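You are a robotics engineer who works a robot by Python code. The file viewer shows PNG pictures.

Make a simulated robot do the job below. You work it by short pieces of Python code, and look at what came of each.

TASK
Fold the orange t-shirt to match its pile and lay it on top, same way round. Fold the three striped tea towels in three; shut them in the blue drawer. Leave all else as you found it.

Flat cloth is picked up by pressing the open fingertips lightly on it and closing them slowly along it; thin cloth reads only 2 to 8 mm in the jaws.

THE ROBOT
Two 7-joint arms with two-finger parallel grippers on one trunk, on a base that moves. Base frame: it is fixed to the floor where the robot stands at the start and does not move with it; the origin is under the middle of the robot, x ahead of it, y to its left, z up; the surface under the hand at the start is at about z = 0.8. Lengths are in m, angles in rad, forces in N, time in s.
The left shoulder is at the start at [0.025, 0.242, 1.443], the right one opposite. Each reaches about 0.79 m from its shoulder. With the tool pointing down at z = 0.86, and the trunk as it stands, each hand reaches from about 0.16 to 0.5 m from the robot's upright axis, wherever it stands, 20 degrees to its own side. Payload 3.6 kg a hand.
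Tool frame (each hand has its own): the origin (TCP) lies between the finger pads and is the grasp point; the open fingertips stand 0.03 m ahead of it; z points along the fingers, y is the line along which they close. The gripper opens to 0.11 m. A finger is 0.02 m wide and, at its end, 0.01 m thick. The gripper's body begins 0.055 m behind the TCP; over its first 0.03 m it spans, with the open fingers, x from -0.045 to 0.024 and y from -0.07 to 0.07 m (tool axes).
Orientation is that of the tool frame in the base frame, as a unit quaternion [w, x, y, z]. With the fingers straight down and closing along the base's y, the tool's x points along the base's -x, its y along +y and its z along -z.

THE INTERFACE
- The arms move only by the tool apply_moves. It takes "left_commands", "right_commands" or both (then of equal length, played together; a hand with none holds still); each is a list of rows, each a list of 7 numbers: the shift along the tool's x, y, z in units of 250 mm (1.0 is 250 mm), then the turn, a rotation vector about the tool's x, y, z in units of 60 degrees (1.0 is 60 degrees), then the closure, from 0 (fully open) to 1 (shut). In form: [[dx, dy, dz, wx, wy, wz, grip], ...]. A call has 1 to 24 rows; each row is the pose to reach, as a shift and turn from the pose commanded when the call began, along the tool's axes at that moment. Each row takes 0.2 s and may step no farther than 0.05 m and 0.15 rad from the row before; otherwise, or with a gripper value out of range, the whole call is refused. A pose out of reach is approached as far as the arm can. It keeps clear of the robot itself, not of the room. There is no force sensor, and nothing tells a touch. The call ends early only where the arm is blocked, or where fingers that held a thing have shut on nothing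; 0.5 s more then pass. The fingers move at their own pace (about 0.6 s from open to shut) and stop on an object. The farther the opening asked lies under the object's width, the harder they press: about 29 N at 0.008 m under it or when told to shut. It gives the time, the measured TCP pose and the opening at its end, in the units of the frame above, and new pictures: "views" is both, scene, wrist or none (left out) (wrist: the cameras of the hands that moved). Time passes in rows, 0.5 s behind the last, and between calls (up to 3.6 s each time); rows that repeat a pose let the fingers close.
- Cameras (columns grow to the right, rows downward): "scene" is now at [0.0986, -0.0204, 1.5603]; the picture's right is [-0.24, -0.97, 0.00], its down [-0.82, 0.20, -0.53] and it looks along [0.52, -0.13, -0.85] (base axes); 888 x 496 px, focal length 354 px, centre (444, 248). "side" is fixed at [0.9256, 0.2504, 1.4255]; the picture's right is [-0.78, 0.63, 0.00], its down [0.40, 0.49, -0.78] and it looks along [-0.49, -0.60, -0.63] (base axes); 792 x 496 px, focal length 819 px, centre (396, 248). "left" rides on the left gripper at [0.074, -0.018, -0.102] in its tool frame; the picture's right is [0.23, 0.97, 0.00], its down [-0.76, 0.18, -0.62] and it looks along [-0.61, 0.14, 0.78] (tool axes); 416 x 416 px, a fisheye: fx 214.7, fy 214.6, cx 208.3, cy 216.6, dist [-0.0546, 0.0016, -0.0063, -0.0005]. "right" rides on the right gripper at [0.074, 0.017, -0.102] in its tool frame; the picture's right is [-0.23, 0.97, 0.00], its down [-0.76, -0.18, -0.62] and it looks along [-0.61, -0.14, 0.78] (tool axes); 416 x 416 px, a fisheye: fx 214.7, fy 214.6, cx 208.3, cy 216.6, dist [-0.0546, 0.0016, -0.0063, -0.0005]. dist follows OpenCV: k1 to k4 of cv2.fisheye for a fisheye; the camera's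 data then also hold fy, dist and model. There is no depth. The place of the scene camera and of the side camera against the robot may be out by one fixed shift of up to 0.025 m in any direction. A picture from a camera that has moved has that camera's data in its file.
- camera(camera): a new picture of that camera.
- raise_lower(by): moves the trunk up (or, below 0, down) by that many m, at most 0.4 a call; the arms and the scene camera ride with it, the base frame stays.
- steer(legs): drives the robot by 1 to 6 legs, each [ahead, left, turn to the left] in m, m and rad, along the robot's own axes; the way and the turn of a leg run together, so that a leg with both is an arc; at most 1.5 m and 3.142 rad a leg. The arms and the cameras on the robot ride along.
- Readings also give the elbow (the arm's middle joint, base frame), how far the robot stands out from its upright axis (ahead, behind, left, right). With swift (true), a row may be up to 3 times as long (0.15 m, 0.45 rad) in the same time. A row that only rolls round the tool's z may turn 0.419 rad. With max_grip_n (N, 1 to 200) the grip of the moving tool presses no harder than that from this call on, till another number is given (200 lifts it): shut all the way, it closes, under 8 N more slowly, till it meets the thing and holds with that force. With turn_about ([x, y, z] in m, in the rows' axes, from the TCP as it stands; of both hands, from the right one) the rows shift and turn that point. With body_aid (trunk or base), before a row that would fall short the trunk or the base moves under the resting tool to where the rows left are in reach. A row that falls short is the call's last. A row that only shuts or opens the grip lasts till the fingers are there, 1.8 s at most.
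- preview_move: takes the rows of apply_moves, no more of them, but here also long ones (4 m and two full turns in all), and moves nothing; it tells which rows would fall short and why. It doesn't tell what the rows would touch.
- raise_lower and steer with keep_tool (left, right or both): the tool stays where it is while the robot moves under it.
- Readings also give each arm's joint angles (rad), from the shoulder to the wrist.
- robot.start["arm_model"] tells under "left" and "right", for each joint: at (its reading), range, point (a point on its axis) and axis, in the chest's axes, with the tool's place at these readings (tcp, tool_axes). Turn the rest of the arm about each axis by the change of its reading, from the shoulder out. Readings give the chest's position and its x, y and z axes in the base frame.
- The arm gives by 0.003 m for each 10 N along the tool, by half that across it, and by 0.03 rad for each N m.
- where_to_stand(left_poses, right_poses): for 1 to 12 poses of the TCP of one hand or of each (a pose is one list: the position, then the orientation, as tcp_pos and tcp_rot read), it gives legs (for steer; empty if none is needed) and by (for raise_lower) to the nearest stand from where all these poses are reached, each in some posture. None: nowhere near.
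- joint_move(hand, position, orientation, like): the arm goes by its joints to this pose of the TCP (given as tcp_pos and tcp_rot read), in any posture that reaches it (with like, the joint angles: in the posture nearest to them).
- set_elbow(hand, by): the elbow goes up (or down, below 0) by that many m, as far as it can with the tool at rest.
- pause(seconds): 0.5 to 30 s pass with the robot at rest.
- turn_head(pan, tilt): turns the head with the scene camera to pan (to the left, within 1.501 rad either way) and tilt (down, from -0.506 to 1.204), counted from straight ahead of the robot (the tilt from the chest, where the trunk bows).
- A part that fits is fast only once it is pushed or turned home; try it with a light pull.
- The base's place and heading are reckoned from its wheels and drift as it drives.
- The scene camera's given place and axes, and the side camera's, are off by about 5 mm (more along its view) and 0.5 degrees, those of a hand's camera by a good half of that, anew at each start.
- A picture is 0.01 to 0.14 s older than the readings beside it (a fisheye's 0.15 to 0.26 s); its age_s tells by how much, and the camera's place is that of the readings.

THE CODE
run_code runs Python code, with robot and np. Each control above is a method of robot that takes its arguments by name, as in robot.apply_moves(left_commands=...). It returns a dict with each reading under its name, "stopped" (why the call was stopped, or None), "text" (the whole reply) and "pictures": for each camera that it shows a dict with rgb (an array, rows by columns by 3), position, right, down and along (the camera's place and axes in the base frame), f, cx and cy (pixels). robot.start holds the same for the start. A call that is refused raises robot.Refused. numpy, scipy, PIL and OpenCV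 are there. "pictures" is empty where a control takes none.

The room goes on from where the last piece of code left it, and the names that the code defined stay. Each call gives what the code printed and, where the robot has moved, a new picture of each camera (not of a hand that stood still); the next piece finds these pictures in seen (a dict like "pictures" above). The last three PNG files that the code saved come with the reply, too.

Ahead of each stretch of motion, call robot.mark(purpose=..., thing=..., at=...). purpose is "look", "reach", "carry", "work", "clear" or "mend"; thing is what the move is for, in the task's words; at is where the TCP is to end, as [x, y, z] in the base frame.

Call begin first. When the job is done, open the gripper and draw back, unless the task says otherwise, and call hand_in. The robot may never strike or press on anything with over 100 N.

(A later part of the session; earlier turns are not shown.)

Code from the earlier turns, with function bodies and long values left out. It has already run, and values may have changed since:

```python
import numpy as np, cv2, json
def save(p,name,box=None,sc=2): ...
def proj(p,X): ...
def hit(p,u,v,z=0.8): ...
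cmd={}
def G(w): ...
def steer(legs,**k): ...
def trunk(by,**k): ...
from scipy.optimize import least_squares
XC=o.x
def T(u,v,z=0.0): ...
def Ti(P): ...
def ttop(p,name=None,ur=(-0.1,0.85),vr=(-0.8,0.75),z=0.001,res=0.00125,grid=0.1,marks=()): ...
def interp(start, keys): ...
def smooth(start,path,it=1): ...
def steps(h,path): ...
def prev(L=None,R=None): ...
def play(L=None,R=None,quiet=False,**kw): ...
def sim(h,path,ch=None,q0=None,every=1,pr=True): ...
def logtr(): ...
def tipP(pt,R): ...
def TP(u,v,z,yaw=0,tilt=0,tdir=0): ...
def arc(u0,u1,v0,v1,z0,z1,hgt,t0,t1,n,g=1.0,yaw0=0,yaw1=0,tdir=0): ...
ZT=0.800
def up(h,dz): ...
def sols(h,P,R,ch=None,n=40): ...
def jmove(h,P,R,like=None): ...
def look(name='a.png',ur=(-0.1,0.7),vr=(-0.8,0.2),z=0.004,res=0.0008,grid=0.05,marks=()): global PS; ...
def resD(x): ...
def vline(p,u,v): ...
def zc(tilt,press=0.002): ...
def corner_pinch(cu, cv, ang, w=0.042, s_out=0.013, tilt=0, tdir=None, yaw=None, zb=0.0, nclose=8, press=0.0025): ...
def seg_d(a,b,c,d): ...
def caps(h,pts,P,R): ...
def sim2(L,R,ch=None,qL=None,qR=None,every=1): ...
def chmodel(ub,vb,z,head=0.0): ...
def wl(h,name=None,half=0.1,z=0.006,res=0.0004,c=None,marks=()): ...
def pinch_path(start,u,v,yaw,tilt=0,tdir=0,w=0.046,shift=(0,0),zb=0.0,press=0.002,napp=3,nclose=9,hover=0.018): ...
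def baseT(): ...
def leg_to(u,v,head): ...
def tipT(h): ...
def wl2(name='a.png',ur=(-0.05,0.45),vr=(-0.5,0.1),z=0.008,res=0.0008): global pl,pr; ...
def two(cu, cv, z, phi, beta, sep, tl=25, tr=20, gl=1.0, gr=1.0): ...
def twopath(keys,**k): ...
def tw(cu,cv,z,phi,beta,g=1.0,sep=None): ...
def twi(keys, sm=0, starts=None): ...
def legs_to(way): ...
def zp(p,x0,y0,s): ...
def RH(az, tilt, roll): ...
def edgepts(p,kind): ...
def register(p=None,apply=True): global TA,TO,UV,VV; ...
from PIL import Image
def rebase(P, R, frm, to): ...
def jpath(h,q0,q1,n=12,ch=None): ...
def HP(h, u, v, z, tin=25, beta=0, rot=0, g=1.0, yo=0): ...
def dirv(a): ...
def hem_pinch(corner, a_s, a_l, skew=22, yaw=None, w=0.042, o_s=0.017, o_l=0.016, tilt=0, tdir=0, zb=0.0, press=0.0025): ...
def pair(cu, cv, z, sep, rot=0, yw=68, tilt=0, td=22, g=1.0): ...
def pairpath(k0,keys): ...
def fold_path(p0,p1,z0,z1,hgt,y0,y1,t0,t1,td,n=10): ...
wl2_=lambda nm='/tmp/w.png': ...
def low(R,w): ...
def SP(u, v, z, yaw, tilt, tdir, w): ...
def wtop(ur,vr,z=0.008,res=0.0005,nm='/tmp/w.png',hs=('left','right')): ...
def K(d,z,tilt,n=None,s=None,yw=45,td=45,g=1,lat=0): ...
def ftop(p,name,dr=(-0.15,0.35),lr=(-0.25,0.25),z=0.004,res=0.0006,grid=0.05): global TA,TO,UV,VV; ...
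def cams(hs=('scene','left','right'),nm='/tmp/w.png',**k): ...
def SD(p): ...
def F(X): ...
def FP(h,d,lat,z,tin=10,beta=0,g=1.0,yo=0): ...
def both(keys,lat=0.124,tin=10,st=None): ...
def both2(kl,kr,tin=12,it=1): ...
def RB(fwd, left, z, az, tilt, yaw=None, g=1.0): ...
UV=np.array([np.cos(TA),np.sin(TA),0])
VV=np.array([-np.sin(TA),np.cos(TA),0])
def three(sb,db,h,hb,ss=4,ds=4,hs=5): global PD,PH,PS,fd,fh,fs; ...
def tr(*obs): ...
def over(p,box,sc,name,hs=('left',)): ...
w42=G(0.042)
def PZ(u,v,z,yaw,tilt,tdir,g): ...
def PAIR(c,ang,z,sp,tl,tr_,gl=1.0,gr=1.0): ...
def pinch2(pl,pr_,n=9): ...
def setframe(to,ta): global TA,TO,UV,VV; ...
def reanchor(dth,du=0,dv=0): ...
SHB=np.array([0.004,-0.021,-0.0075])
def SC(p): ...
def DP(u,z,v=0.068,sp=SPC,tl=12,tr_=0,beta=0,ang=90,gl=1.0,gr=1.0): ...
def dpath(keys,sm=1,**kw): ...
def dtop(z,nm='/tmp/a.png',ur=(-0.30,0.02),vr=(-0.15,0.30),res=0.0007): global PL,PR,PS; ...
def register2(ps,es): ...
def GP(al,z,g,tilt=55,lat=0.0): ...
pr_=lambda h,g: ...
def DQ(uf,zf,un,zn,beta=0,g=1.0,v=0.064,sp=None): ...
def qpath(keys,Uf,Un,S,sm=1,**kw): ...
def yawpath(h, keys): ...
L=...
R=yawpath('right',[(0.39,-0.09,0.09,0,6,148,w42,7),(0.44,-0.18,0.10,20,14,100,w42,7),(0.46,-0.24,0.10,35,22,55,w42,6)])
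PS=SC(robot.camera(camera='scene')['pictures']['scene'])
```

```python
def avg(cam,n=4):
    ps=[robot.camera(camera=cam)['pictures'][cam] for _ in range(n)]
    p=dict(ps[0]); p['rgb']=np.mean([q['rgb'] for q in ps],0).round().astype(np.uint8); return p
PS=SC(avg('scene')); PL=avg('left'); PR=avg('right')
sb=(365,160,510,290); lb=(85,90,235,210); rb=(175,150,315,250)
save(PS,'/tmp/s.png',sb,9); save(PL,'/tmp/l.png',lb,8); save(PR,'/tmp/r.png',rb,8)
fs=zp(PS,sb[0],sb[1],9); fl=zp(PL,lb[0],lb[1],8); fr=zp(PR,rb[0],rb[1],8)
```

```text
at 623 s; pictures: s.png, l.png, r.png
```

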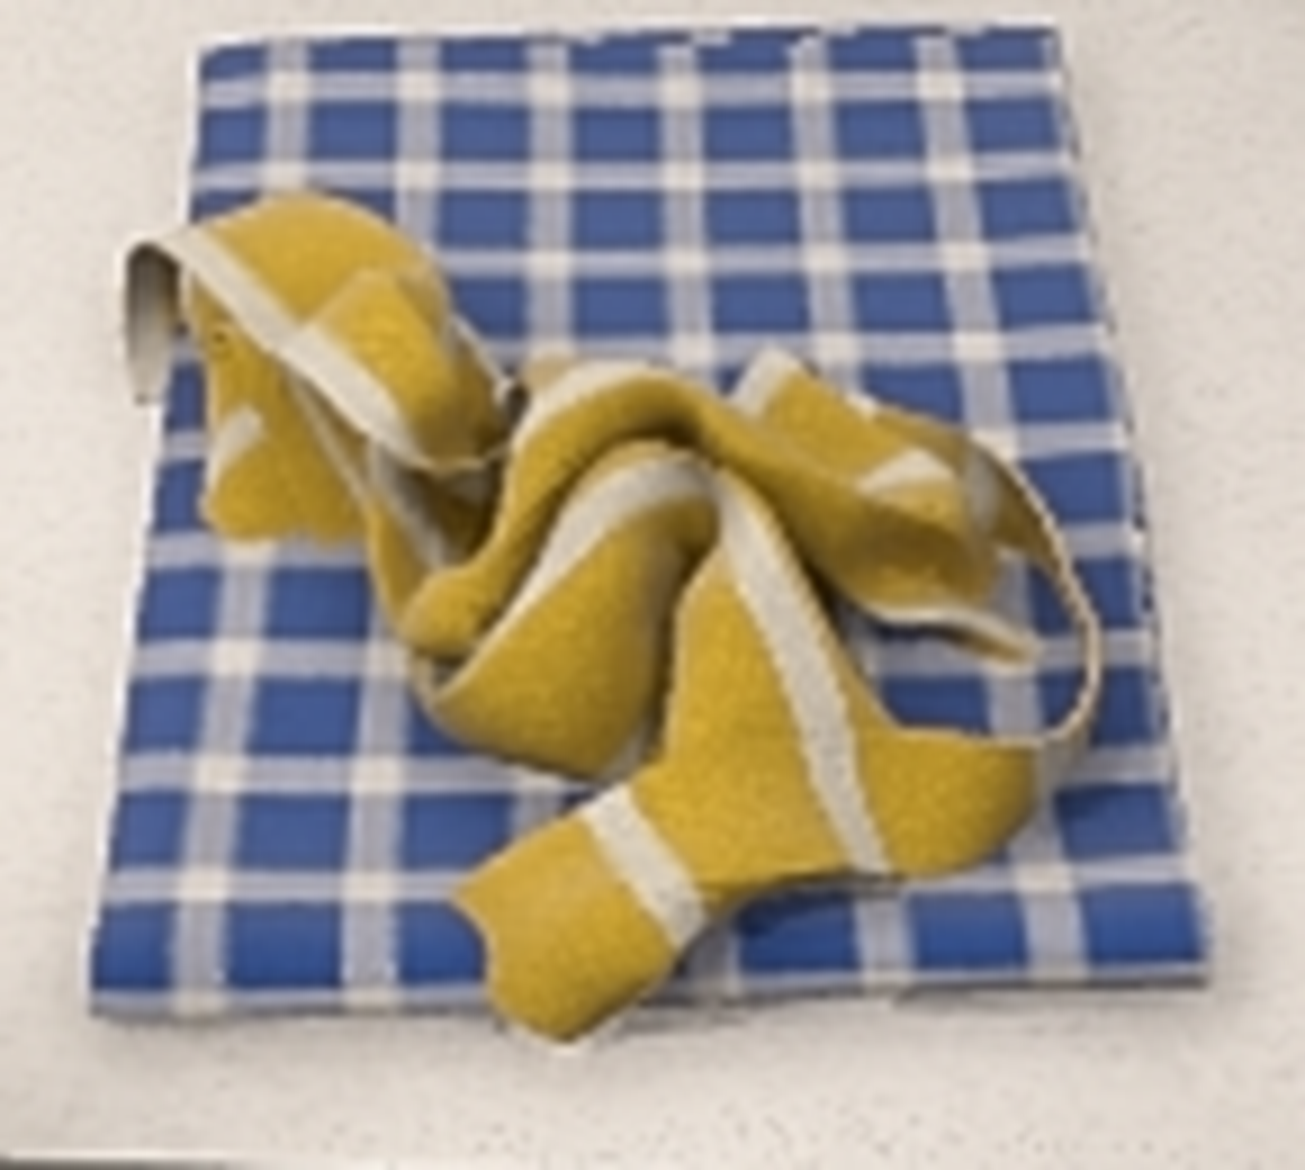

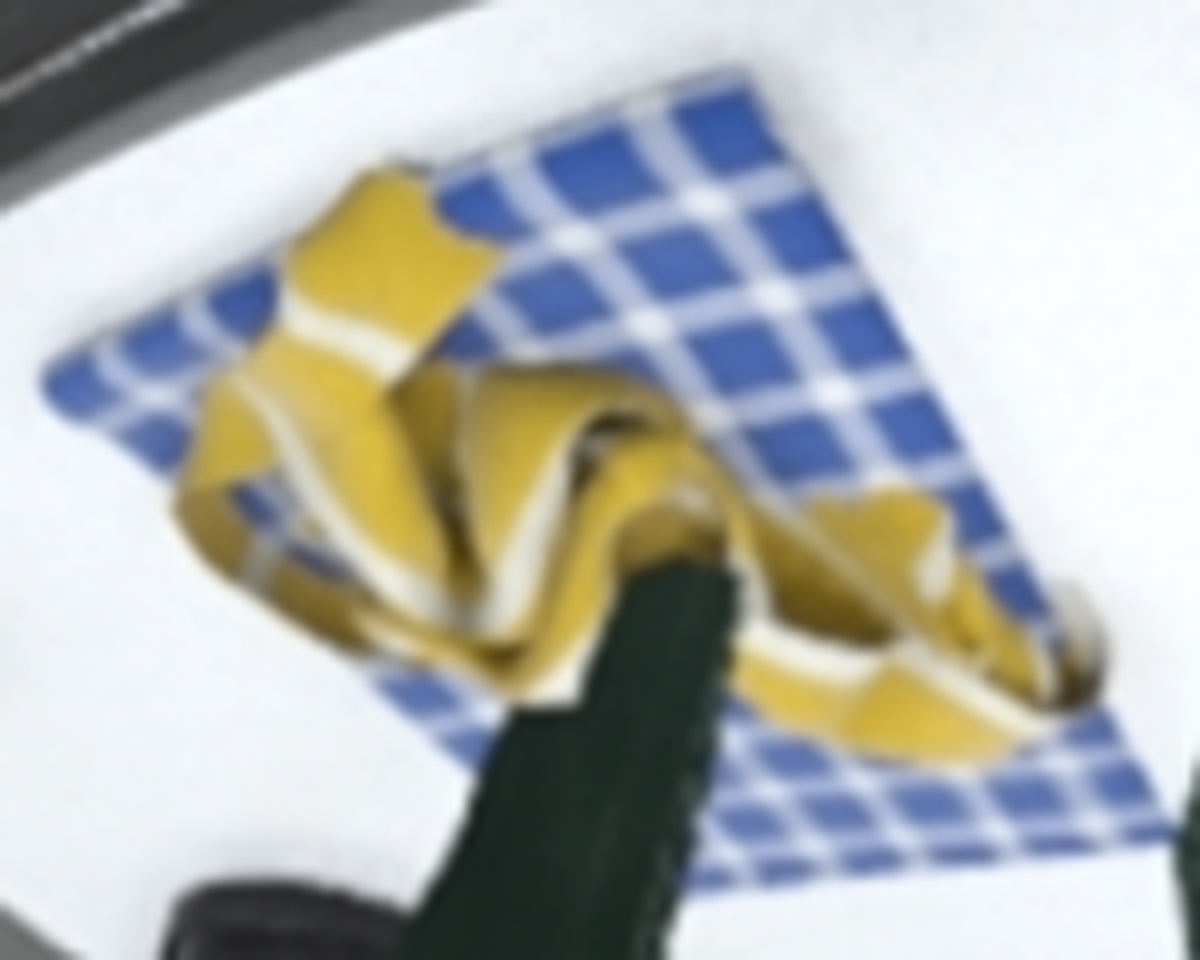

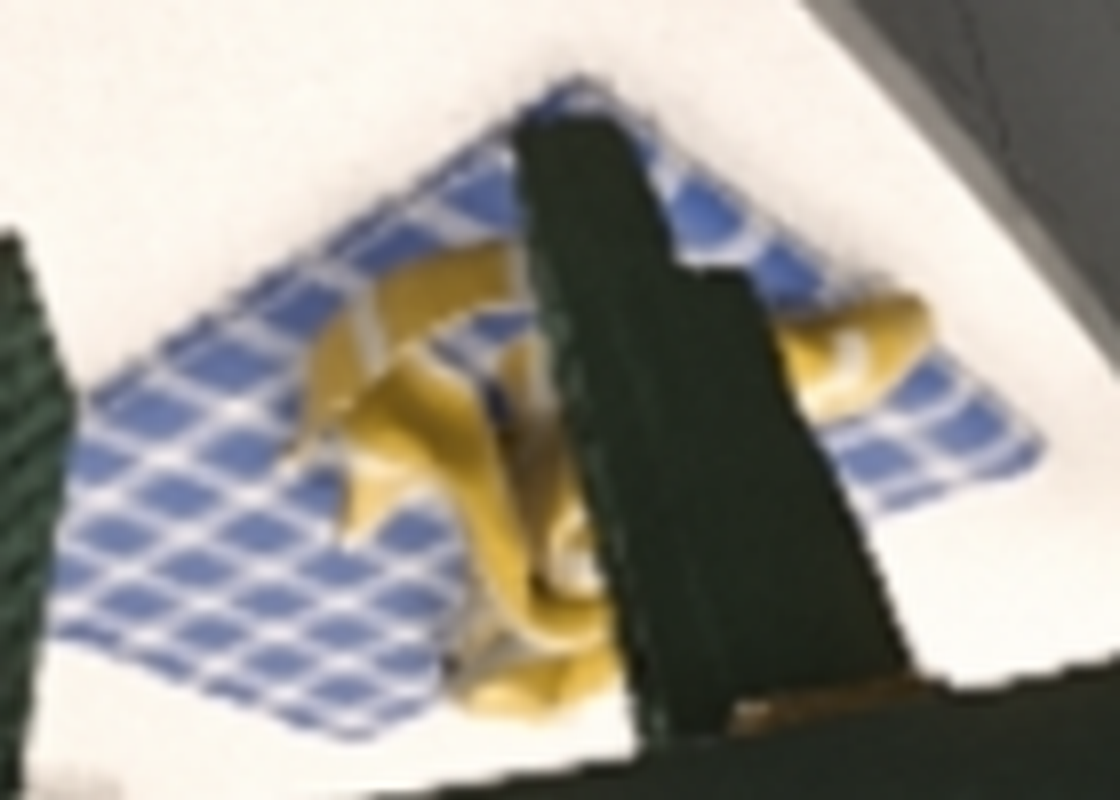

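```python
P={}
for nm,o in dict(chkFL=(fs(92,1000),fl(748,68),fr(1045,450)),chkFR=(fs(1208,975),fl(42,385),fr(580,78)),chkBL=(fs(200,55),fl(1175,835),fr(345,738)),
   tipF=(fs(565,1043),fl(385,165),fr(925,300)),foldL=(fs(452,892),fl(505,252)),notch=(fs(488,960),fl(435,205)),st1R=(fs(692,935),fl(283,305)),st1L=(fs(603,800),fl(402,368)),st2R=(fs(872,868),fl(235,378)),
   st2top=(fs(735,480),fl(465,630)),white_tip=(fs(148,402),fl(1060,580)),white_top=(fs(150,245),fl(1075,712)),wkink=(fs(280,345),fl(900,648)),ylow=(fs(210,520),fl(935,490)),bump=(fs(445,695),fl(610,405))).items():
    print(nm,end=' '); P[nm]=tr(*o)
print(Ti(hit(*fs(20,1160),z=ZT+0.10)))
```

```text
chkFL [-1.362  0.095  0.106] [0.0062 0.0029 0.0035]
chkFR [-1.135  0.106  0.111] [0.0093 0.0079 0.0021]
chkBL [-1.377  0.422  0.101] [0.0072 0.0037 0.004 ]
tipF [-1.268  0.09   0.104] [0.0082 0.005  0.0037]
foldL [-1.29   0.12   0.111] [0.0052 0.0052]
notch [-1.281  0.102  0.111] [0.0047 0.0047]
st1R [-1.239  0.103  0.123] [0.0079 0.0079]
st1L [-1.258  0.133  0.127] [0.0057 0.0057]
st2R [-1.202  0.126  0.116] [0.0069 0.0069]
st2top [-1.233  0.212  0.144] [0.006 0.006]
white_tip [-1.376  0.273  0.107] [0.0038 0.0038]
white_top [-1.375  0.298  0.134] [0.0032 0.0032]
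wkink [-1.339  0.259  0.137] [0.003 0.003]
ylow [-1.355  0.23   0.108] [0.0033 0.0033]
bump [-1.295  0.169  0.119] [0.005 0.005]
[-1.37229015  0.05261525  0.1       ]
at 623 s; pictures: none, as the robot has not moved
```

```python
for nm,o in dict(chkFL=(fl(748,68),fr(1045,450)),chkFR=(fl(42,385),fr(580,78)),chkBL=(fl(1175,835),fr(345,738)),tipF=(fl(385,165),fr(925,300))).items():
    print(nm,end=' '); tr(*o)
ims=[ttop(p,None,(-1.42,-1.10),(0.03,0.45),z=0.108,res=0.0007,grid=0.05) for p in (PS,PL,PR)]
Image.fromarray(np.hstack(ims)).save('/tmp/a.png')
print(SHB, XC)
```

```text
chkFL [-1.362  0.098  0.109] [0.0004 0.0004]
chkFR [-1.136  0.109  0.114] [0.0033 0.0033]
chkBL [-1.374  0.424  0.103] [0. 0.]
tipF [-1.27   0.093  0.107] [0.001 0.001]
[ 0.004  -0.021  -0.0075] [ 0.02108175 -0.00306352  0.00981732 -0.00887668 -0.00732766 -0.0006042 ]
at 623 s; pictures: a.png
```

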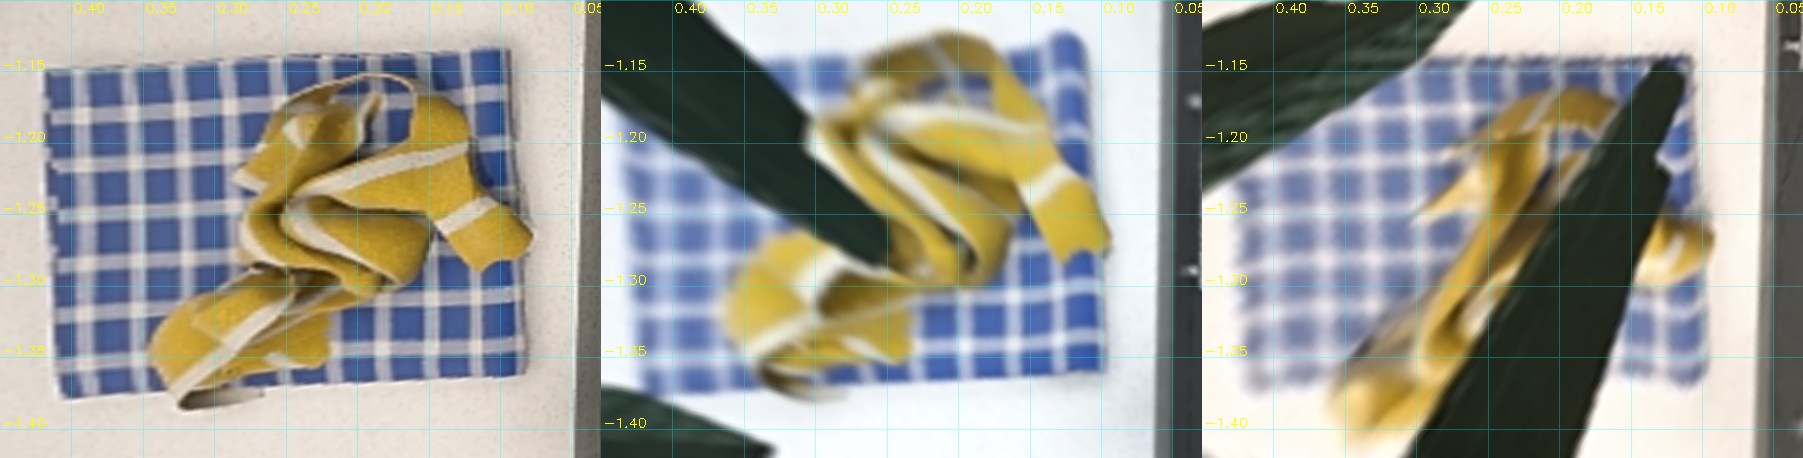

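```python
PS0,PL0=PS,PL; PS0=dict(PS); PS0['position']=PS['position']+0.014*VV; fs0=zp(PS0,sb[0],sb[1],9); fl0=fl
print(tipT('left'))
pre=(*TP(-1.381,0.228,0.172,90,48,90),G(0.024))
mid=(*TP(-1.41,0.15,0.25,78,40,78),G(0.03))
L=smooth(cmd['left'],interp(cmd['left'],[(*mid,5),(*pre,6)]),2)
fin=[(*TP(-1.379,0.30,0.118,90,48,90),G(0.024))]
o=sim('left',L+fin,every=3)
if prev(L):
    robot.mark(purpose='reach',thing='yellow striped tea towel',at=list(fin[0][0]))
    play(L)
    PL=avg('left'); PS=SC(avg('scene')); PS['position']=PS['position']+0.014*VV
    lb=(120,70,300,230); save(PL,'/tmp/l.png',lb,6); fl=zp(PL,lb[0],lb[1],6)
    save(PS,'/tmp/s.png',(330,150,460,270),8)
```

```text
[-1.45173768  0.05284515  0.31746587]
left 0 [ 1.33  1.   -1.23  2.07  1.62 -1.52  1.03] err 0.0 0.0 elbow [-1.72 -0.2   0.45]
left 3 [ 1.23  0.83 -1.26  1.92  1.26 -1.42  1.22] err 0.0 0.0 elbow [-1.68 -0.17  0.42]
left 6 [ 1.15  0.68 -1.28  1.74  0.98 -1.34  1.34] err 0.0 0.0 elbow [-1.65 -0.15  0.39]
left 9 [ 1.09  0.52 -1.29  1.51  0.75 -1.25  1.43] err 0.0 0.0 elbow [-1.6  -0.14  0.36]
left 11 [ 1.13  0.19 -1.35  0.76  0.65 -0.77  1.18] err 0.0 0.0 elbow [-1.5  -0.11  0.36]
left 11 steps [0.025 0.073]
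every row is in reach
t 626.6 stopped None base [-0.8151, -0.4993, 1.629] chest [-0.8162, -0.4742, 1.3011] pitch 3.7 trunk [-0.415, 0.348] out [0.66, 0.3, 0.43, 0.58]
  left [-0.9958  0.1266  0.9932] err mm [ 0.1 -0.1  1.1] rot err 0.005 w 0.0238 elbow [-1.188, -0.2241, 1.1509] q [1.07, 0.468, -1.279, 1.426, 0.682, -1.223, 1.45]
  right [-0.5926 -0.034   1.1163] err mm [ 1.  -0.1  0.1] rot err 0.0 w 0.0422 elbow [-0.3191, -0.265, 1.2689] q [1.405, 1.105, -1.319, 2.086, 1.827, -1.548, 0.469]
at 627 s; pictures: scene, left, side, l.png, s.png
```

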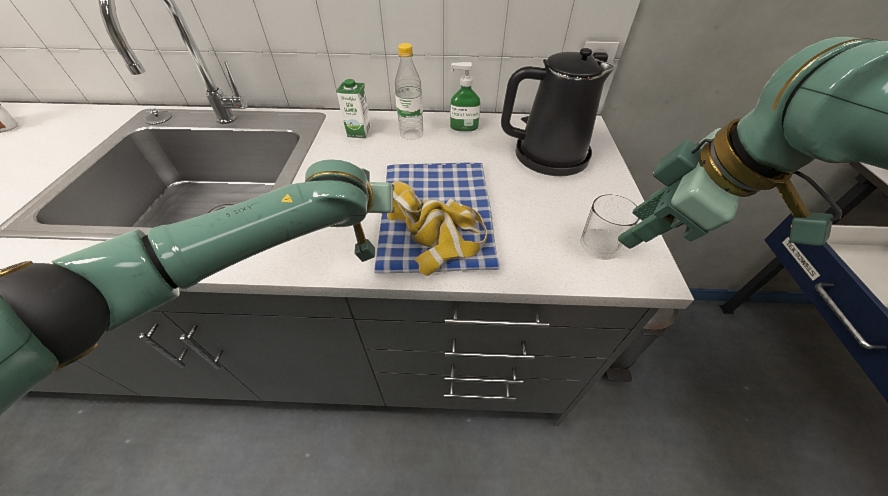

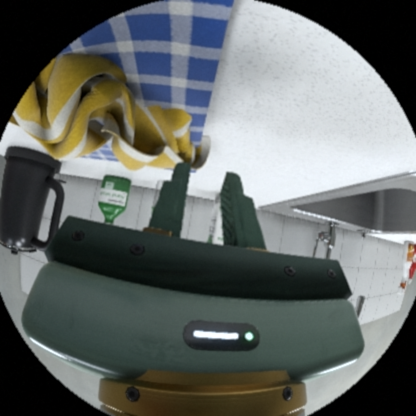

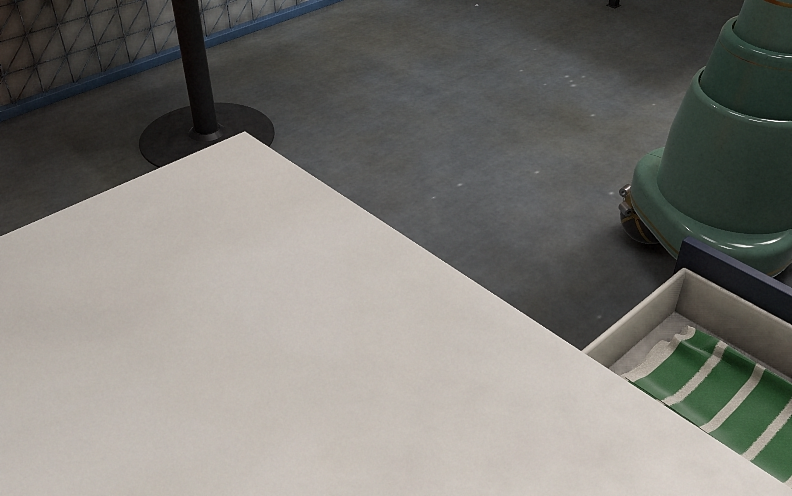

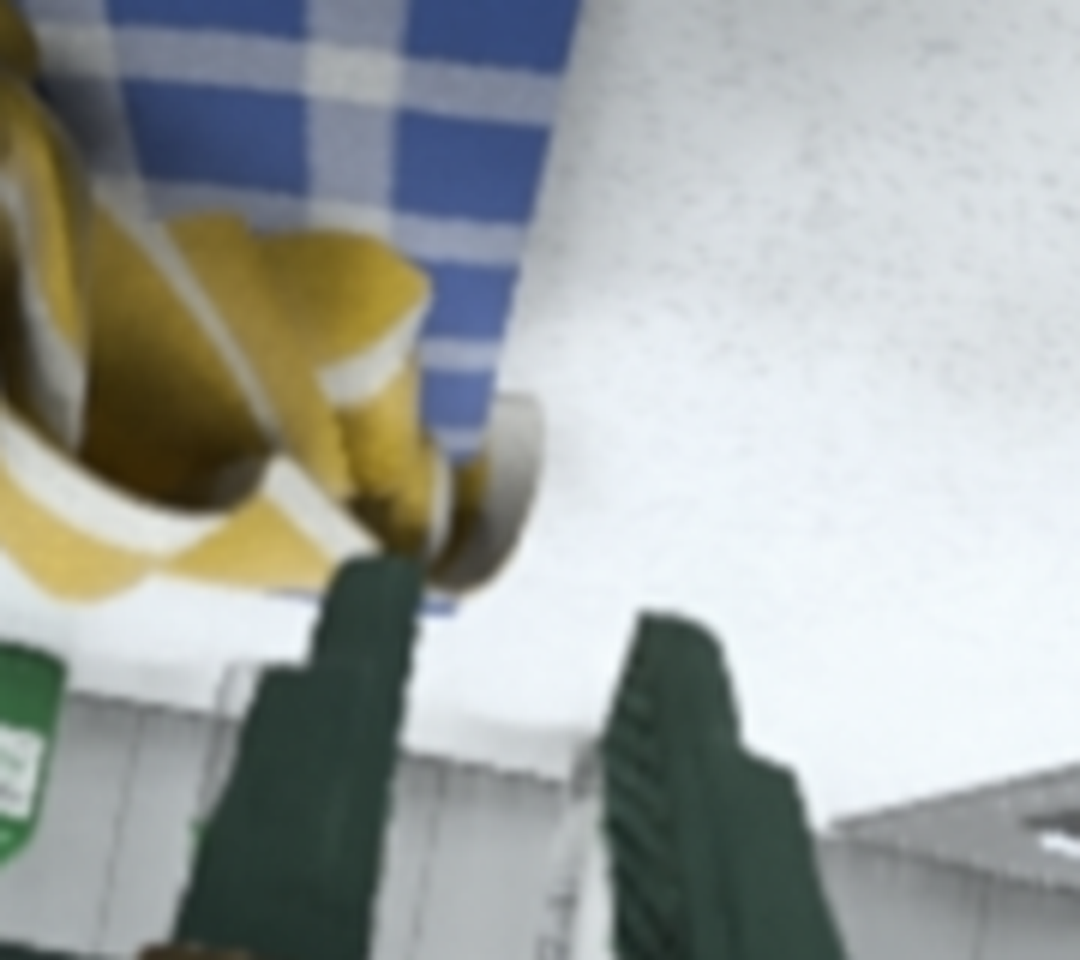

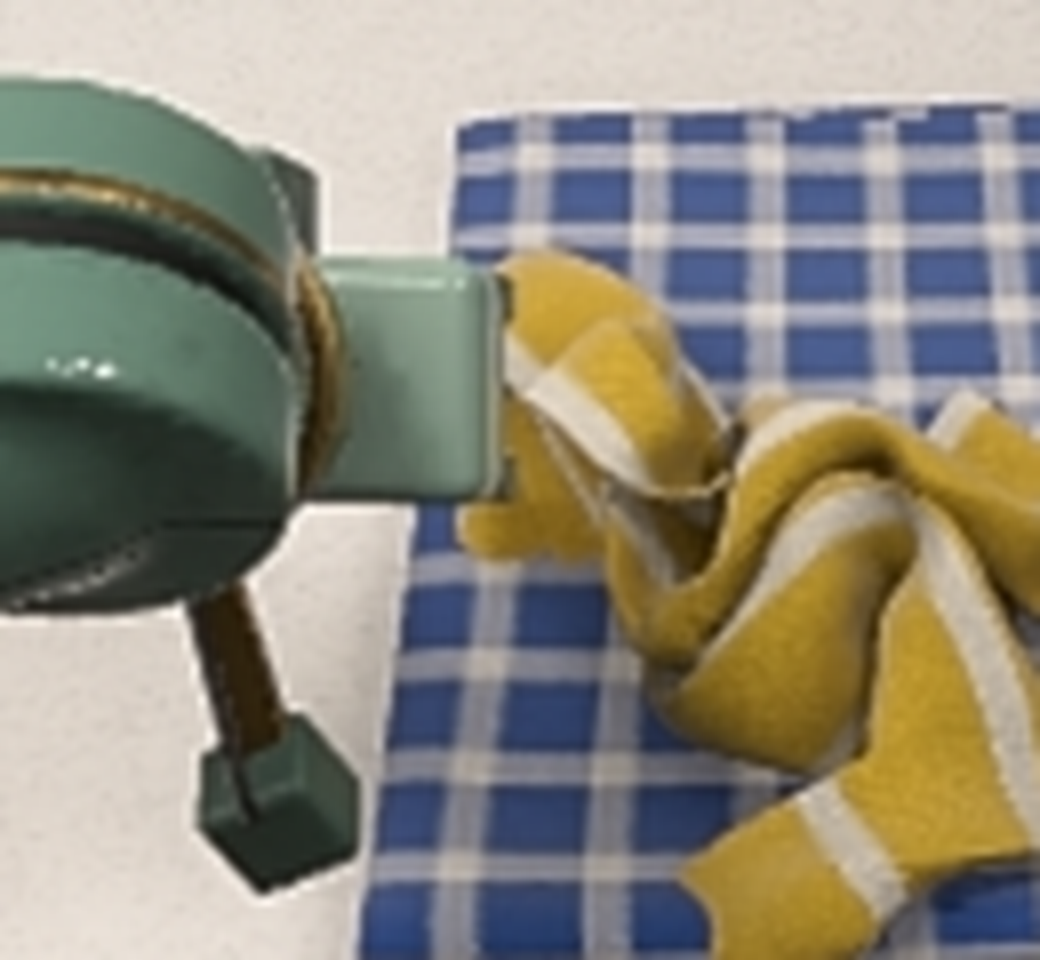

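```python
for nm,o in dict(tip=(fl(535,398),fl0(1062,580),fs0(148,402)),tipLL=(fl(535,398),fl0(1062,580)),top=(fl(462,595),fl0(1075,712),fs0(150,245)),kink=(fl(278,458),fl0(900,648),fs0(280,345)),ylow=(fl(428,285),fl0(945,500),fs0(207,510)),inner=(fl(450,495),fl0(1055,680)),wspot=(fl(322,378),fl0(935,603),fs0(255,412))).items():
    print(nm,end=' '); P[nm]=tr(*o)
for px in [(578,10),(520,270),(490,420)]:
    print('chk edge',Ti(hit(*fl(*px),z=ZT+0.106)).round(3))
def fing(h,pose,w):
    Pp,Rr=pose[:2]; out=[]
    for s in(-1,1):
        out.append([Pp+Rr@np.array([x,s*(w/2+y),z]) for x,y,z in[(0.01,0,0.0),(0.01,0,0.03),(-0.01,0,0.03),(-0.01,0.01,0.03),(0.01,0.01,0.03),(0.01,0,0.03),(0.01,0.01,0.03),(0.01,0.01,0)]])
    return out
def overlay(p,box,sc,poses,name,pts=()):
    im=np.array(Image.fromarray(p['rgb']).crop(box).resize(((box[2]-box[0])*sc,(box[3]-box[1])*sc),Image.LANCZOS))
    f=lambda X:((proj(p,np.array(X))-np.array(box[:2])+0.5)*sc-0.5).round().astype(np.int32)
    for (pose,w),c in zip(poses,[(255,0,255),(0,255,255),(255,0,0)]):
        for F in fing(None,pose,w): cv2.polylines(im,[f(F)],False,c,1)
    for X in pts: cv2.circle(im,tuple(int(a) for a in f(T(*X))),4,(255,0,0),-1)
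    Image.fromarray(im).save(name)
cand=TP(-1.381,0.305,0.118,90,48,90)
overlay(PL,(150,100,260,210),9,[(cmd['left'],0.0238),(cand,0.024)],'/tmp/l.png',[P['tip'],P['top']])
overlay(PS0,(365,165,425,225),14,[(cand,0.024)],'/tmp/s.png',[P['tip'],P['top']])
overlay(PL0,(185,140,240,195),14,[(cand,0.024)],'/tmp/r.png',[P['tip'],P['top']])
```

```text
tip [-1.376  0.277  0.11 ] [0.0025 0.0016 0.0023]
tipLL [-1.378  0.271  0.114] [0.0006 0.0006]
top [-1.374  0.3    0.14 ] [0.0026 0.0032 0.0017]
kink [-1.339  0.267  0.136] [0.0016 0.0018 0.0017]
ylow [-1.356  0.238  0.114] [0.0028 0.0026 0.0019]
inner [-1.368  0.303  0.123] [0.0001 0.0001]
wspot [-1.345  0.264  0.122] [0.0011 0.0012 0.0011]
chk edge [-1.367  0.185  0.106]
chk edge [-1.37   0.246  0.106]
chk edge [-1.373  0.303  0.106]
at 627 s; pictures: l.png, s.png, r.png
```

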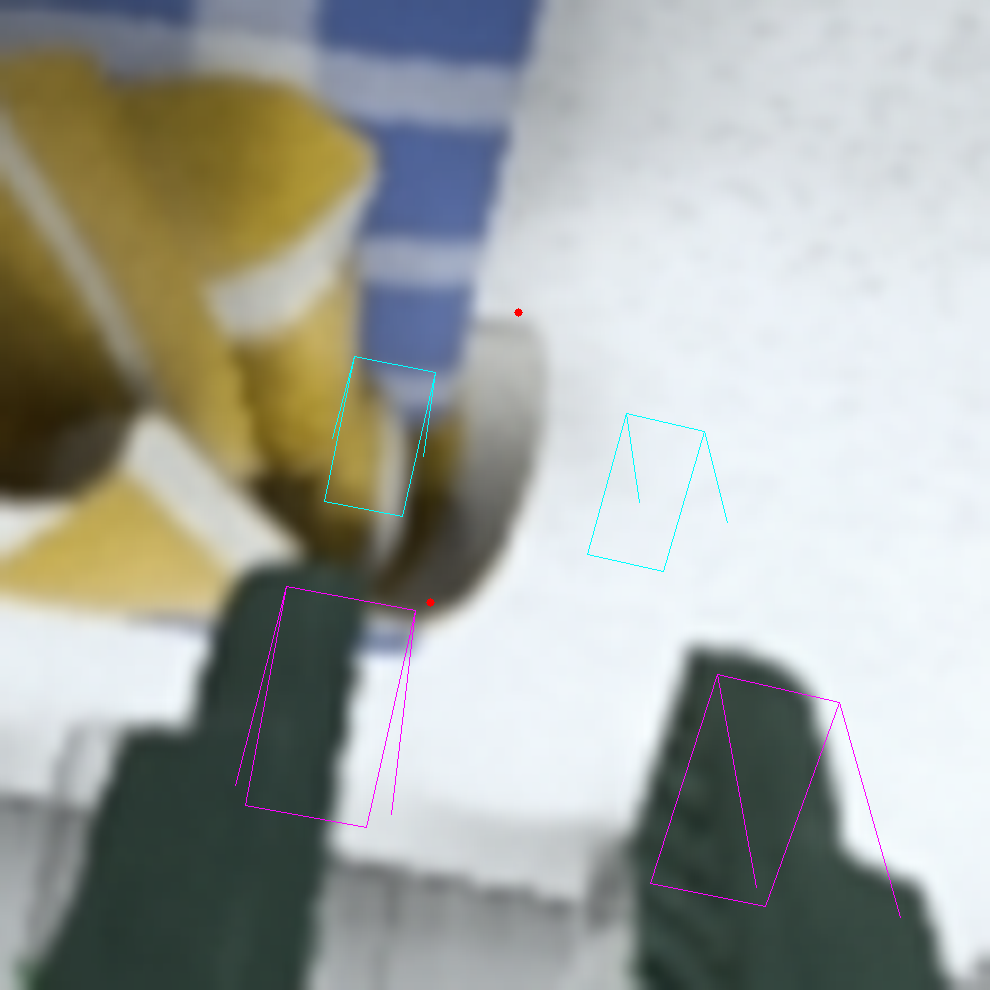

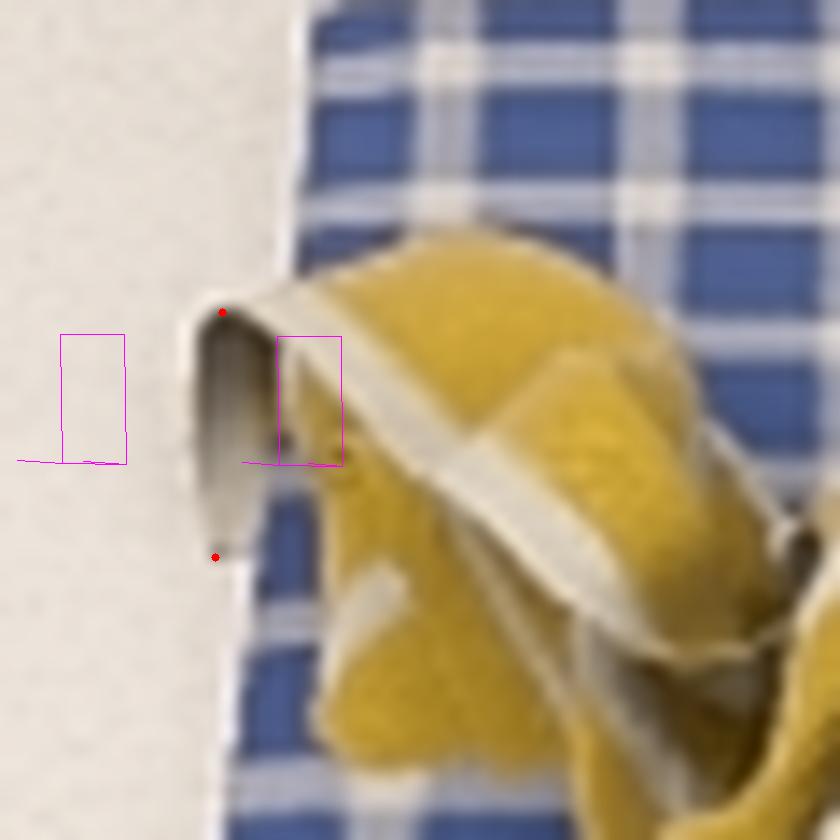

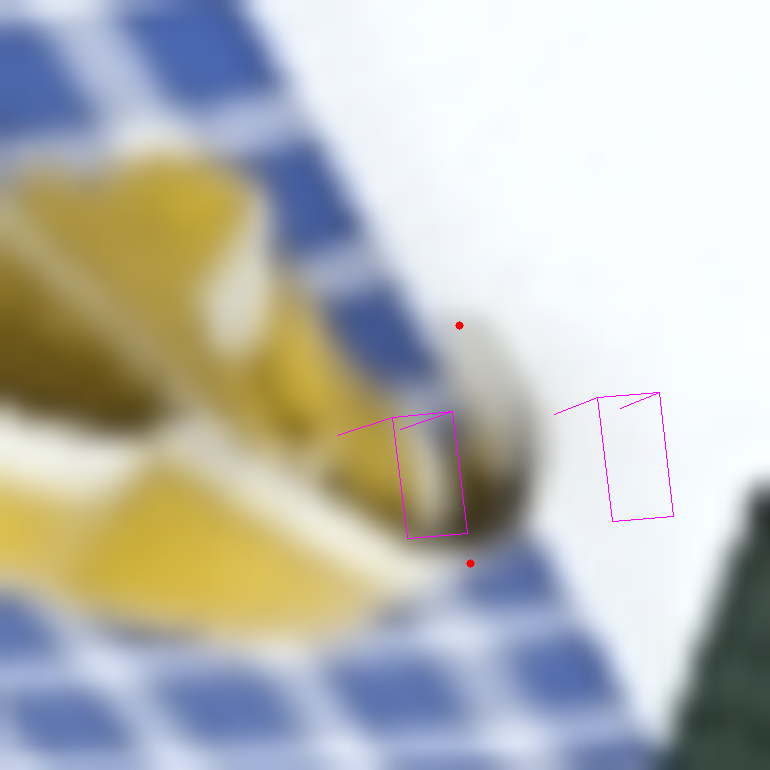

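```python
from scipy.interpolate import splprep, splev
def curve(f,pts,n=200):
    a=np.array([f(*p)[1:] for p in pts]); tck,_=splprep(a.T,s=0,k=2); return np.array(splev(np.linspace(0,1,n),tck)).T
g1=zp(PL,150,100,9); g0=zp(PL0,185,140,14); gs=zp(PS0,365,165,14)
c1=curve(g1,[(532,320),(547,380),(540,450),(520,520),(495,575),(460,610),(420,620),(385,605),(300,548),(230,480),(160,412)])
c0=curve(g0,[(470,315),(510,370),(535,430),(535,490),(515,535),(480,555),(440,548),(400,530),(300,480),(165,415)])
cs=curve(gs,[(212,555),(200,500),(195,420),(197,350),(210,315),(230,305),(260,322),(290,345),(370,430),(430,480)])
# fit a 3D spline to the three outlines
from scipy.spatial import cKDTree
X0=np.array([[-1.378,0.278,0.104],[-1.382,0.298,0.105],[-1.383,0.311,0.12],[-1.376,0.303,0.137],[-1.358,0.285,0.14],[-1.339,0.265,0.136]])
def sp3(X,n=120):
    tck,_=splprep(X.T,u=np.linspace(0,1,len(X)),s=0,k=3); return np.array(splev(np.linspace(0,1,n),tck)).T
def res(x):
    X=x.reshape(-1,3); C=sp3(X,400); W=np.array([T(*c) for c in C]); r=[]
    for p,c,w in((PL,c1,1),(PL0,c0,1),(PS0,cs,0.6)):
        uv=proj(p,W); d,_=cKDTree(uv).query(c[::6]); r+=list(w*d); d2,_=cKDTree(c).query(uv[::20]); r+=list(w*0.5*d2); r+=list(w*(uv[0]-c[0]))
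    r+=list(30*(x-X0.ravel())); r+=list(60*np.diff(X,2,axis=0).ravel())
    return np.array(r)
s=least_squares(res,X0.ravel(),diff_step=None,x_scale=0.003,jac='3-point'); RIM=sp3(s.x.reshape(-1,3),25)
al=np.r_[0,np.cumsum(np.linalg.norm(np.diff(RIM,axis=0),axis=1))]
print(np.sqrt(np.mean(s.fun**2))); print(np.c_[al,RIM].round(3)[::2])
```

```text
0.3903444875845673
[[ 0.    -1.378  0.277  0.11 ]
 [ 0.007 -1.379  0.284  0.109]
 [ 0.014 -1.381  0.291  0.11 ]
 [ 0.021 -1.383  0.296  0.113]
 [ 0.028 -1.383  0.3    0.118]
 [ 0.035 -1.383  0.302  0.126]
 [ 0.044 -1.381  0.3    0.134]
 [ 0.053 -1.377  0.297  0.141]
 [ 0.061 -1.371  0.293  0.144]
 [ 0.07  -1.364  0.287  0.143]
 [ 0.082 -1.355  0.281  0.14 ]
 [ 0.094 -1.346  0.273  0.136]
 [ 0.107 -1.337  0.264  0.133]]
at 627 s; pictures: none, as the robot has not moved
```

```python
def tab(vv): return np.array([vv@UV,vv@VV,vv[2]])
for az,tilt,roll in[(55,55,-30),(55,55,30),(50,58,30),(50,58,-30)]:
    Rg=RH(az,tilt,roll); print(az,tilt,roll,'x',tab(Rg[:,0]).round(2),'y',tab(Rg[:,1]).round(2),'z',tab(Rg[:,2]).round(2))
    Pg=tipP(T(-1.376,0.305,0.128),Rg)
    L=interp(cmd['left'],[(Pg-0.04*Rg[:,2],Rg,G(0.02),8),(Pg,Rg,G(0.02),4)])
    sim('left',L,every=20); prev(L)
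```

```text
55 55 -30 x [ 0.12 -0.69 -0.71] y [-0.87  0.26 -0.41] z [ 0.47  0.67 -0.57]
left 0 [ 1.07  0.49 -1.28  1.39  0.69 -1.1   1.38] err 0.0 0.0 elbow [-1.59 -0.14  0.35]
left 11 [ 1.1   0.22 -1.07  0.49  1.91 -0.55 -0.28] err 0.0 0.0 elbow [-1.51 -0.11  0.35]
left 12 steps [0.01  0.063]
every row is in reach
55 55 30 x [-0.69 -0.12 -0.71] y [-0.54  0.73  0.41] z [ 0.47  0.67 -0.57]
left 0 [ 1.08  0.49 -1.32  1.4   0.65 -1.08  1.31] err 0.0 0.0 elbow [-1.59 -0.14  0.36]
left 11 [ 1.35  0.2  -2.23  0.49  0.2   0.38  0.97] err 0.0 0.0 elbow [-1.51 -0.09  0.4 ]
left 12 steps [0.01  0.128]
every row is in reach
50 58 30 x [-0.68 -0.03 -0.73] y [-0.49  0.76  0.42] z [ 0.55  0.65 -0.53]
left 0 [ 1.08  0.5  -1.32  1.41  0.64 -1.06  1.3 ] err 0.0 0.0 elbow [-1.6  -0.14  0.36]
left 11 [ 1.24  0.12 -2.    0.19 -0.07  0.65  0.85] err 0.002 0.0 elbow [-1.48 -0.1   0.37]
left 12 steps [0.01  0.138]
every row is in reach
50 58 -30 x [ 0.09 -0.67 -0.73] y [-0.83  0.35 -0.42] z [ 0.55  0.65 -0.53]
left 0 [ 1.07  0.49 -1.28  1.39  0.69 -1.08  1.37] err 0.0 0.0 elbow [-1.59 -0.14  0.35]
left 11 [ 1.13  0.1  -0.75  0.19  2.05 -0.73 -0.71] err 0.002 0.0 elbow [-1.48 -0.1   0.37]
left 12 steps [0.01  0.073]
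every row is in reach
at 627 s; pictures: scene, side
```

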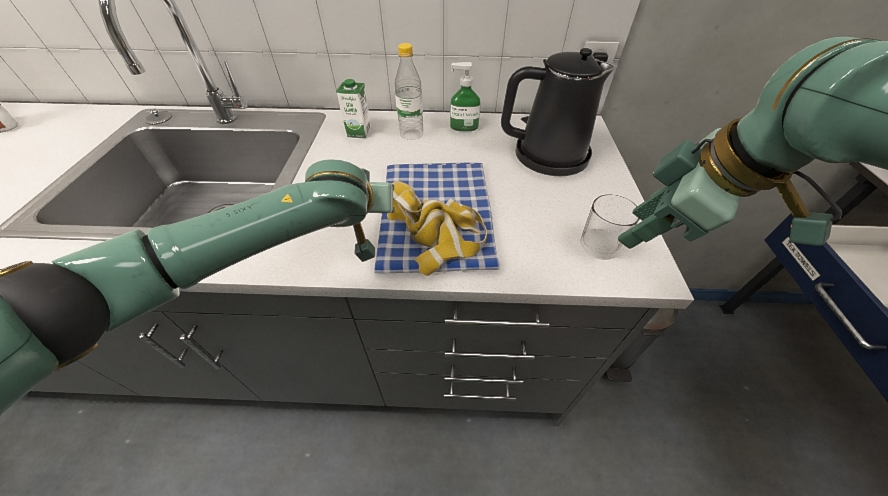

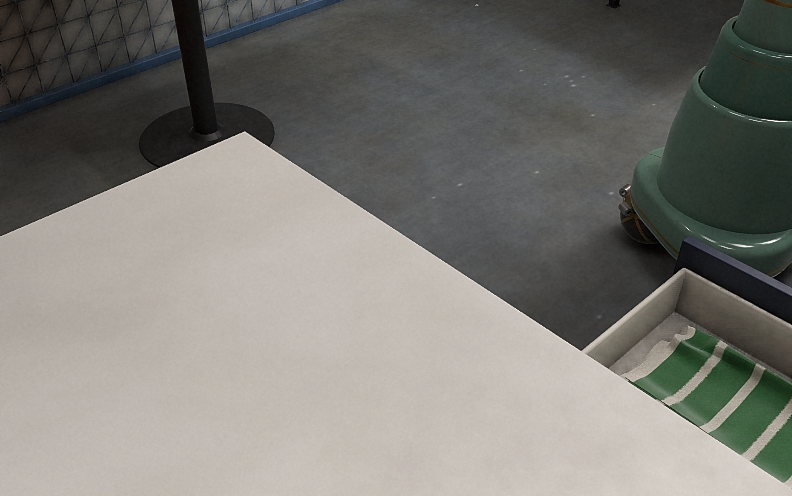

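```python
r=steer([[0.06,0,0]])
print(baseT(),tipT('left'))
for az,tilt,roll in[(48,54,28),(52,52,28)]:
    Rg=RH(az,tilt,roll); print(az,tilt,roll,'x',tab(Rg[:,0]).round(2),'y',tab(Rg[:,1]).round(2),'z',tab(Rg[:,2]).round(2))
    Pg=tipP(T(-1.376,0.305,0.128),Rg)
    L=interp(cmd['left'],[(Pg-0.04*Rg[:,2],Rg,G(0.02),8),(Pg,Rg,G(0.02),4)])
    sim('left',L,every=4)
PL=avg('left'); overlay(PL,(120,70,300,250),5,[(cmd['left'],0.0238)],'/tmp/l.png',RIM[::2])
```

```text
t 628.1 stopped None base [-0.8184, -0.435, 1.624] chest [-0.8192, -0.4139, 1.3013] pitch 3.7 trunk [-0.415, 0.348] out [0.66, 0.32, 0.43, 0.58]
  left [-0.9982  0.1873  0.9934] err mm [0. 0. 0.] rot err 0.0 w 0.0238 elbow [-1.1899, -0.163, 1.1511] q [1.07, 0.468, -1.279, 1.426, 0.682, -1.223, 1.45]
  right [-0.5956  0.0262  1.117 ] err mm [0. 0. 0.] rot err 0.0 w 0.0422 elbow [-0.322, -0.2041, 1.27] q [1.405, 1.103, -1.319, 2.086, 1.829, -1.548, 0.469]
(np.float64(-1.226226688534979), np.float64(-0.36267969512623754), np.float64(90.74474394337402)) [-1.38088651  0.28860689  0.17329078]
48 54 28 x [-0.7  -0.07 -0.71] y [-0.47  0.8   0.38] z [ 0.54  0.6  -0.59]
left 0 [ 1.08  0.52 -1.32  1.44  0.66 -1.09  1.31] err 0.0 0.0 elbow [-1.6  -0.08  0.36]
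left 4 [ 1.19  0.65 -1.56  1.39  0.74 -0.49  0.62] err 0.0 0.0 elbow [-1.64 -0.09  0.39]
left 8 [ 1.56  0.52 -2.29  1.18  0.8   0.18  0.36] err 0.0 0.0 elbow [-1.61 -0.05  0.46]
left 11 [ 1.47  0.42 -2.25  1.    0.55  0.23  0.6 ] err 0.0 0.0 elbow [-1.58 -0.04  0.44]
52 52 28 x [-0.7  -0.14 -0.7 ] y [-0.52  0.77  0.37] z [ 0.49  0.62 -0.62]
left 0 [ 1.08  0.51 -1.32  1.44  0.66 -1.1   1.32] err 0.0 0.0 elbow [-1.6  -0.08  0.36]
left 4 [ 1.18  0.64 -1.52  1.41  0.75 -0.59  0.67] err 0.0 0.0 elbow [-1.64 -0.09  0.38]
left 8 [ 1.44  0.59 -2.01  1.23  1.65 -0.11 -0.49] err 0.0 0.0 elbow [-1.62 -0.06  0.44]
left 11 [ 1.27  0.52 -1.75  1.06  1.81 -0.25 -0.76] err 0.0 0.0 elbow [-1.6  -0.06  0.39]
at 628 s; pictures: scene, right, left, side, l.png
```

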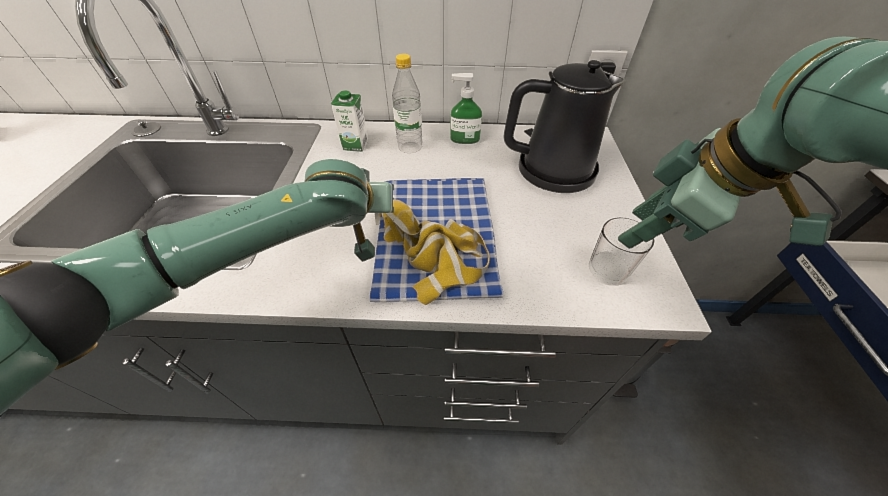

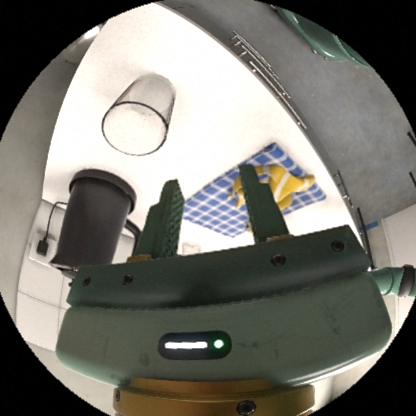

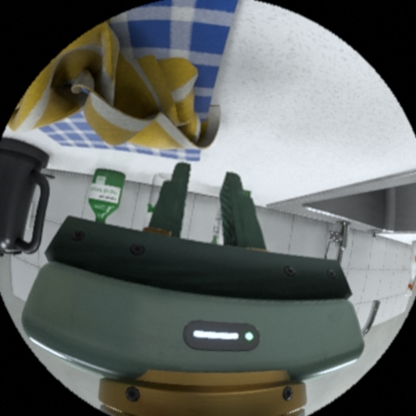

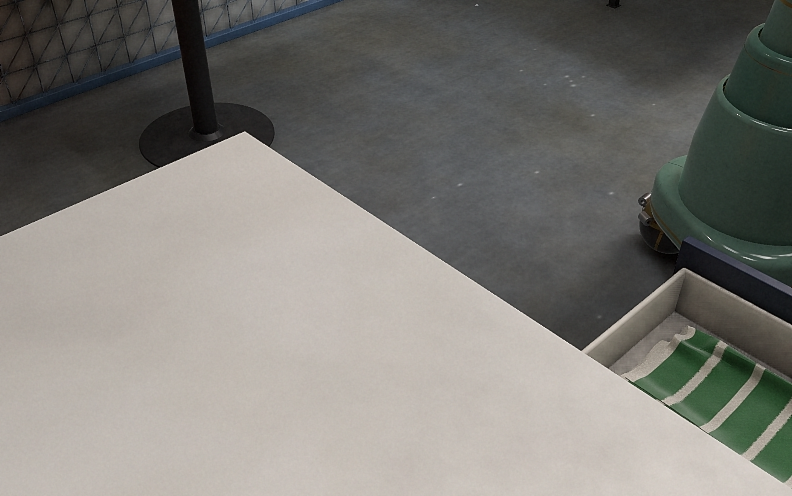

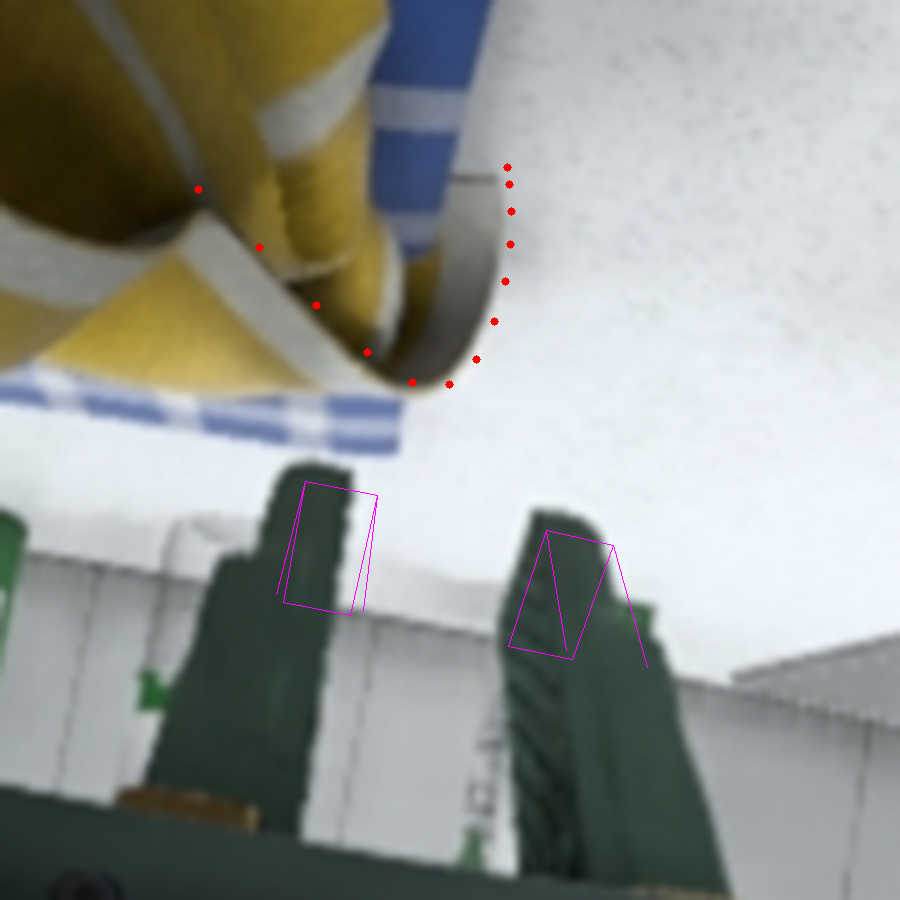

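```python
Rg=RH(45,47,22); print('x',tab(Rg[:,0]).round(2),'y',tab(Rg[:,1]).round(2),'z',tab(Rg[:,2]).round(2))
Pg=tipP(T(-1.376,0.305,0.128),Rg)
Rm=RH(66,44,11)
L=smooth(cmd['left'],interp(cmd['left'],[(tipP(T(-1.398,0.284,0.168),Rm),Rm,G(0.021),5),(Pg-0.035*Rg[:,2],Rg,G(0.018),5)]),1)
sim('left',L+[(Pg,Rg,0)],every=2)
if prev(L):
    play(L); PL=avg('left')
    overlay(PL,(130,60,290,220),6,[(cmd['left'],0.018),((Pg,Rg),0.018)],'/tmp/l.png',RIM[::2])
```

```text
x [-0.71 -0.18 -0.68] y [-0.47  0.84  0.27] z [ 0.52  0.52 -0.68]
left 0 [ 1.09  0.51 -1.31  1.43  0.72 -1.12  1.3 ] err 0.0 0.0 elbow [-1.6  -0.08  0.36]
left 2 [ 1.14  0.58 -1.37  1.42  0.86 -0.93  0.96] err 0.0 0.0 elbow [-1.62 -0.08  0.37]
left 4 [ 1.2   0.62 -1.45  1.38  1.07 -0.77  0.56] err 0.0 0.0 elbow [-1.63 -0.08  0.39]
left 6 [ 1.23  0.63 -1.5   1.3   1.29 -0.62  0.11] err 0.0 0.0 elbow [-1.63 -0.08  0.4 ]
left 8 [ 1.21  0.62 -1.49  1.2   1.64 -0.57 -0.45] err 0.0 0.0 elbow [-1.63 -0.08  0.39]
left 10 [ 1.14  0.46 -1.37  0.93  1.86 -0.64 -0.86] err 0.0 0.0 elbow [-1.59 -0.07  0.37]
left 10 steps [0.005 0.115]
every row is in reach
t 630.7 stopped None base [-0.8184, -0.435, 1.624] chest [-0.8192, -0.4132, 1.3013] pitch 3.7 trunk [-0.415, 0.348] out [0.67, 0.32, 0.46, 0.58]
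  left [-1.0269  0.191   0.9723] err mm [ 0.2 -0.2 -0. ] rot err 0.007 w 0.0178 elbow [-1.228, -0.1681, 1.1841] q [1.182, 0.604, -1.426, 1.138, 1.813, -0.618, -0.723]
  right [-0.5955  0.0269  1.1163] err mm [ 0.1  0.7 -0.7] rot err 0.002 w 0.0422 elbow [-0.3221, -0.204, 1.2691] q [1.405, 1.103, -1.319, 2.086, 1.827, -1.548, 0.469]
at 631 s; pictures: scene, left, side, l.png
```

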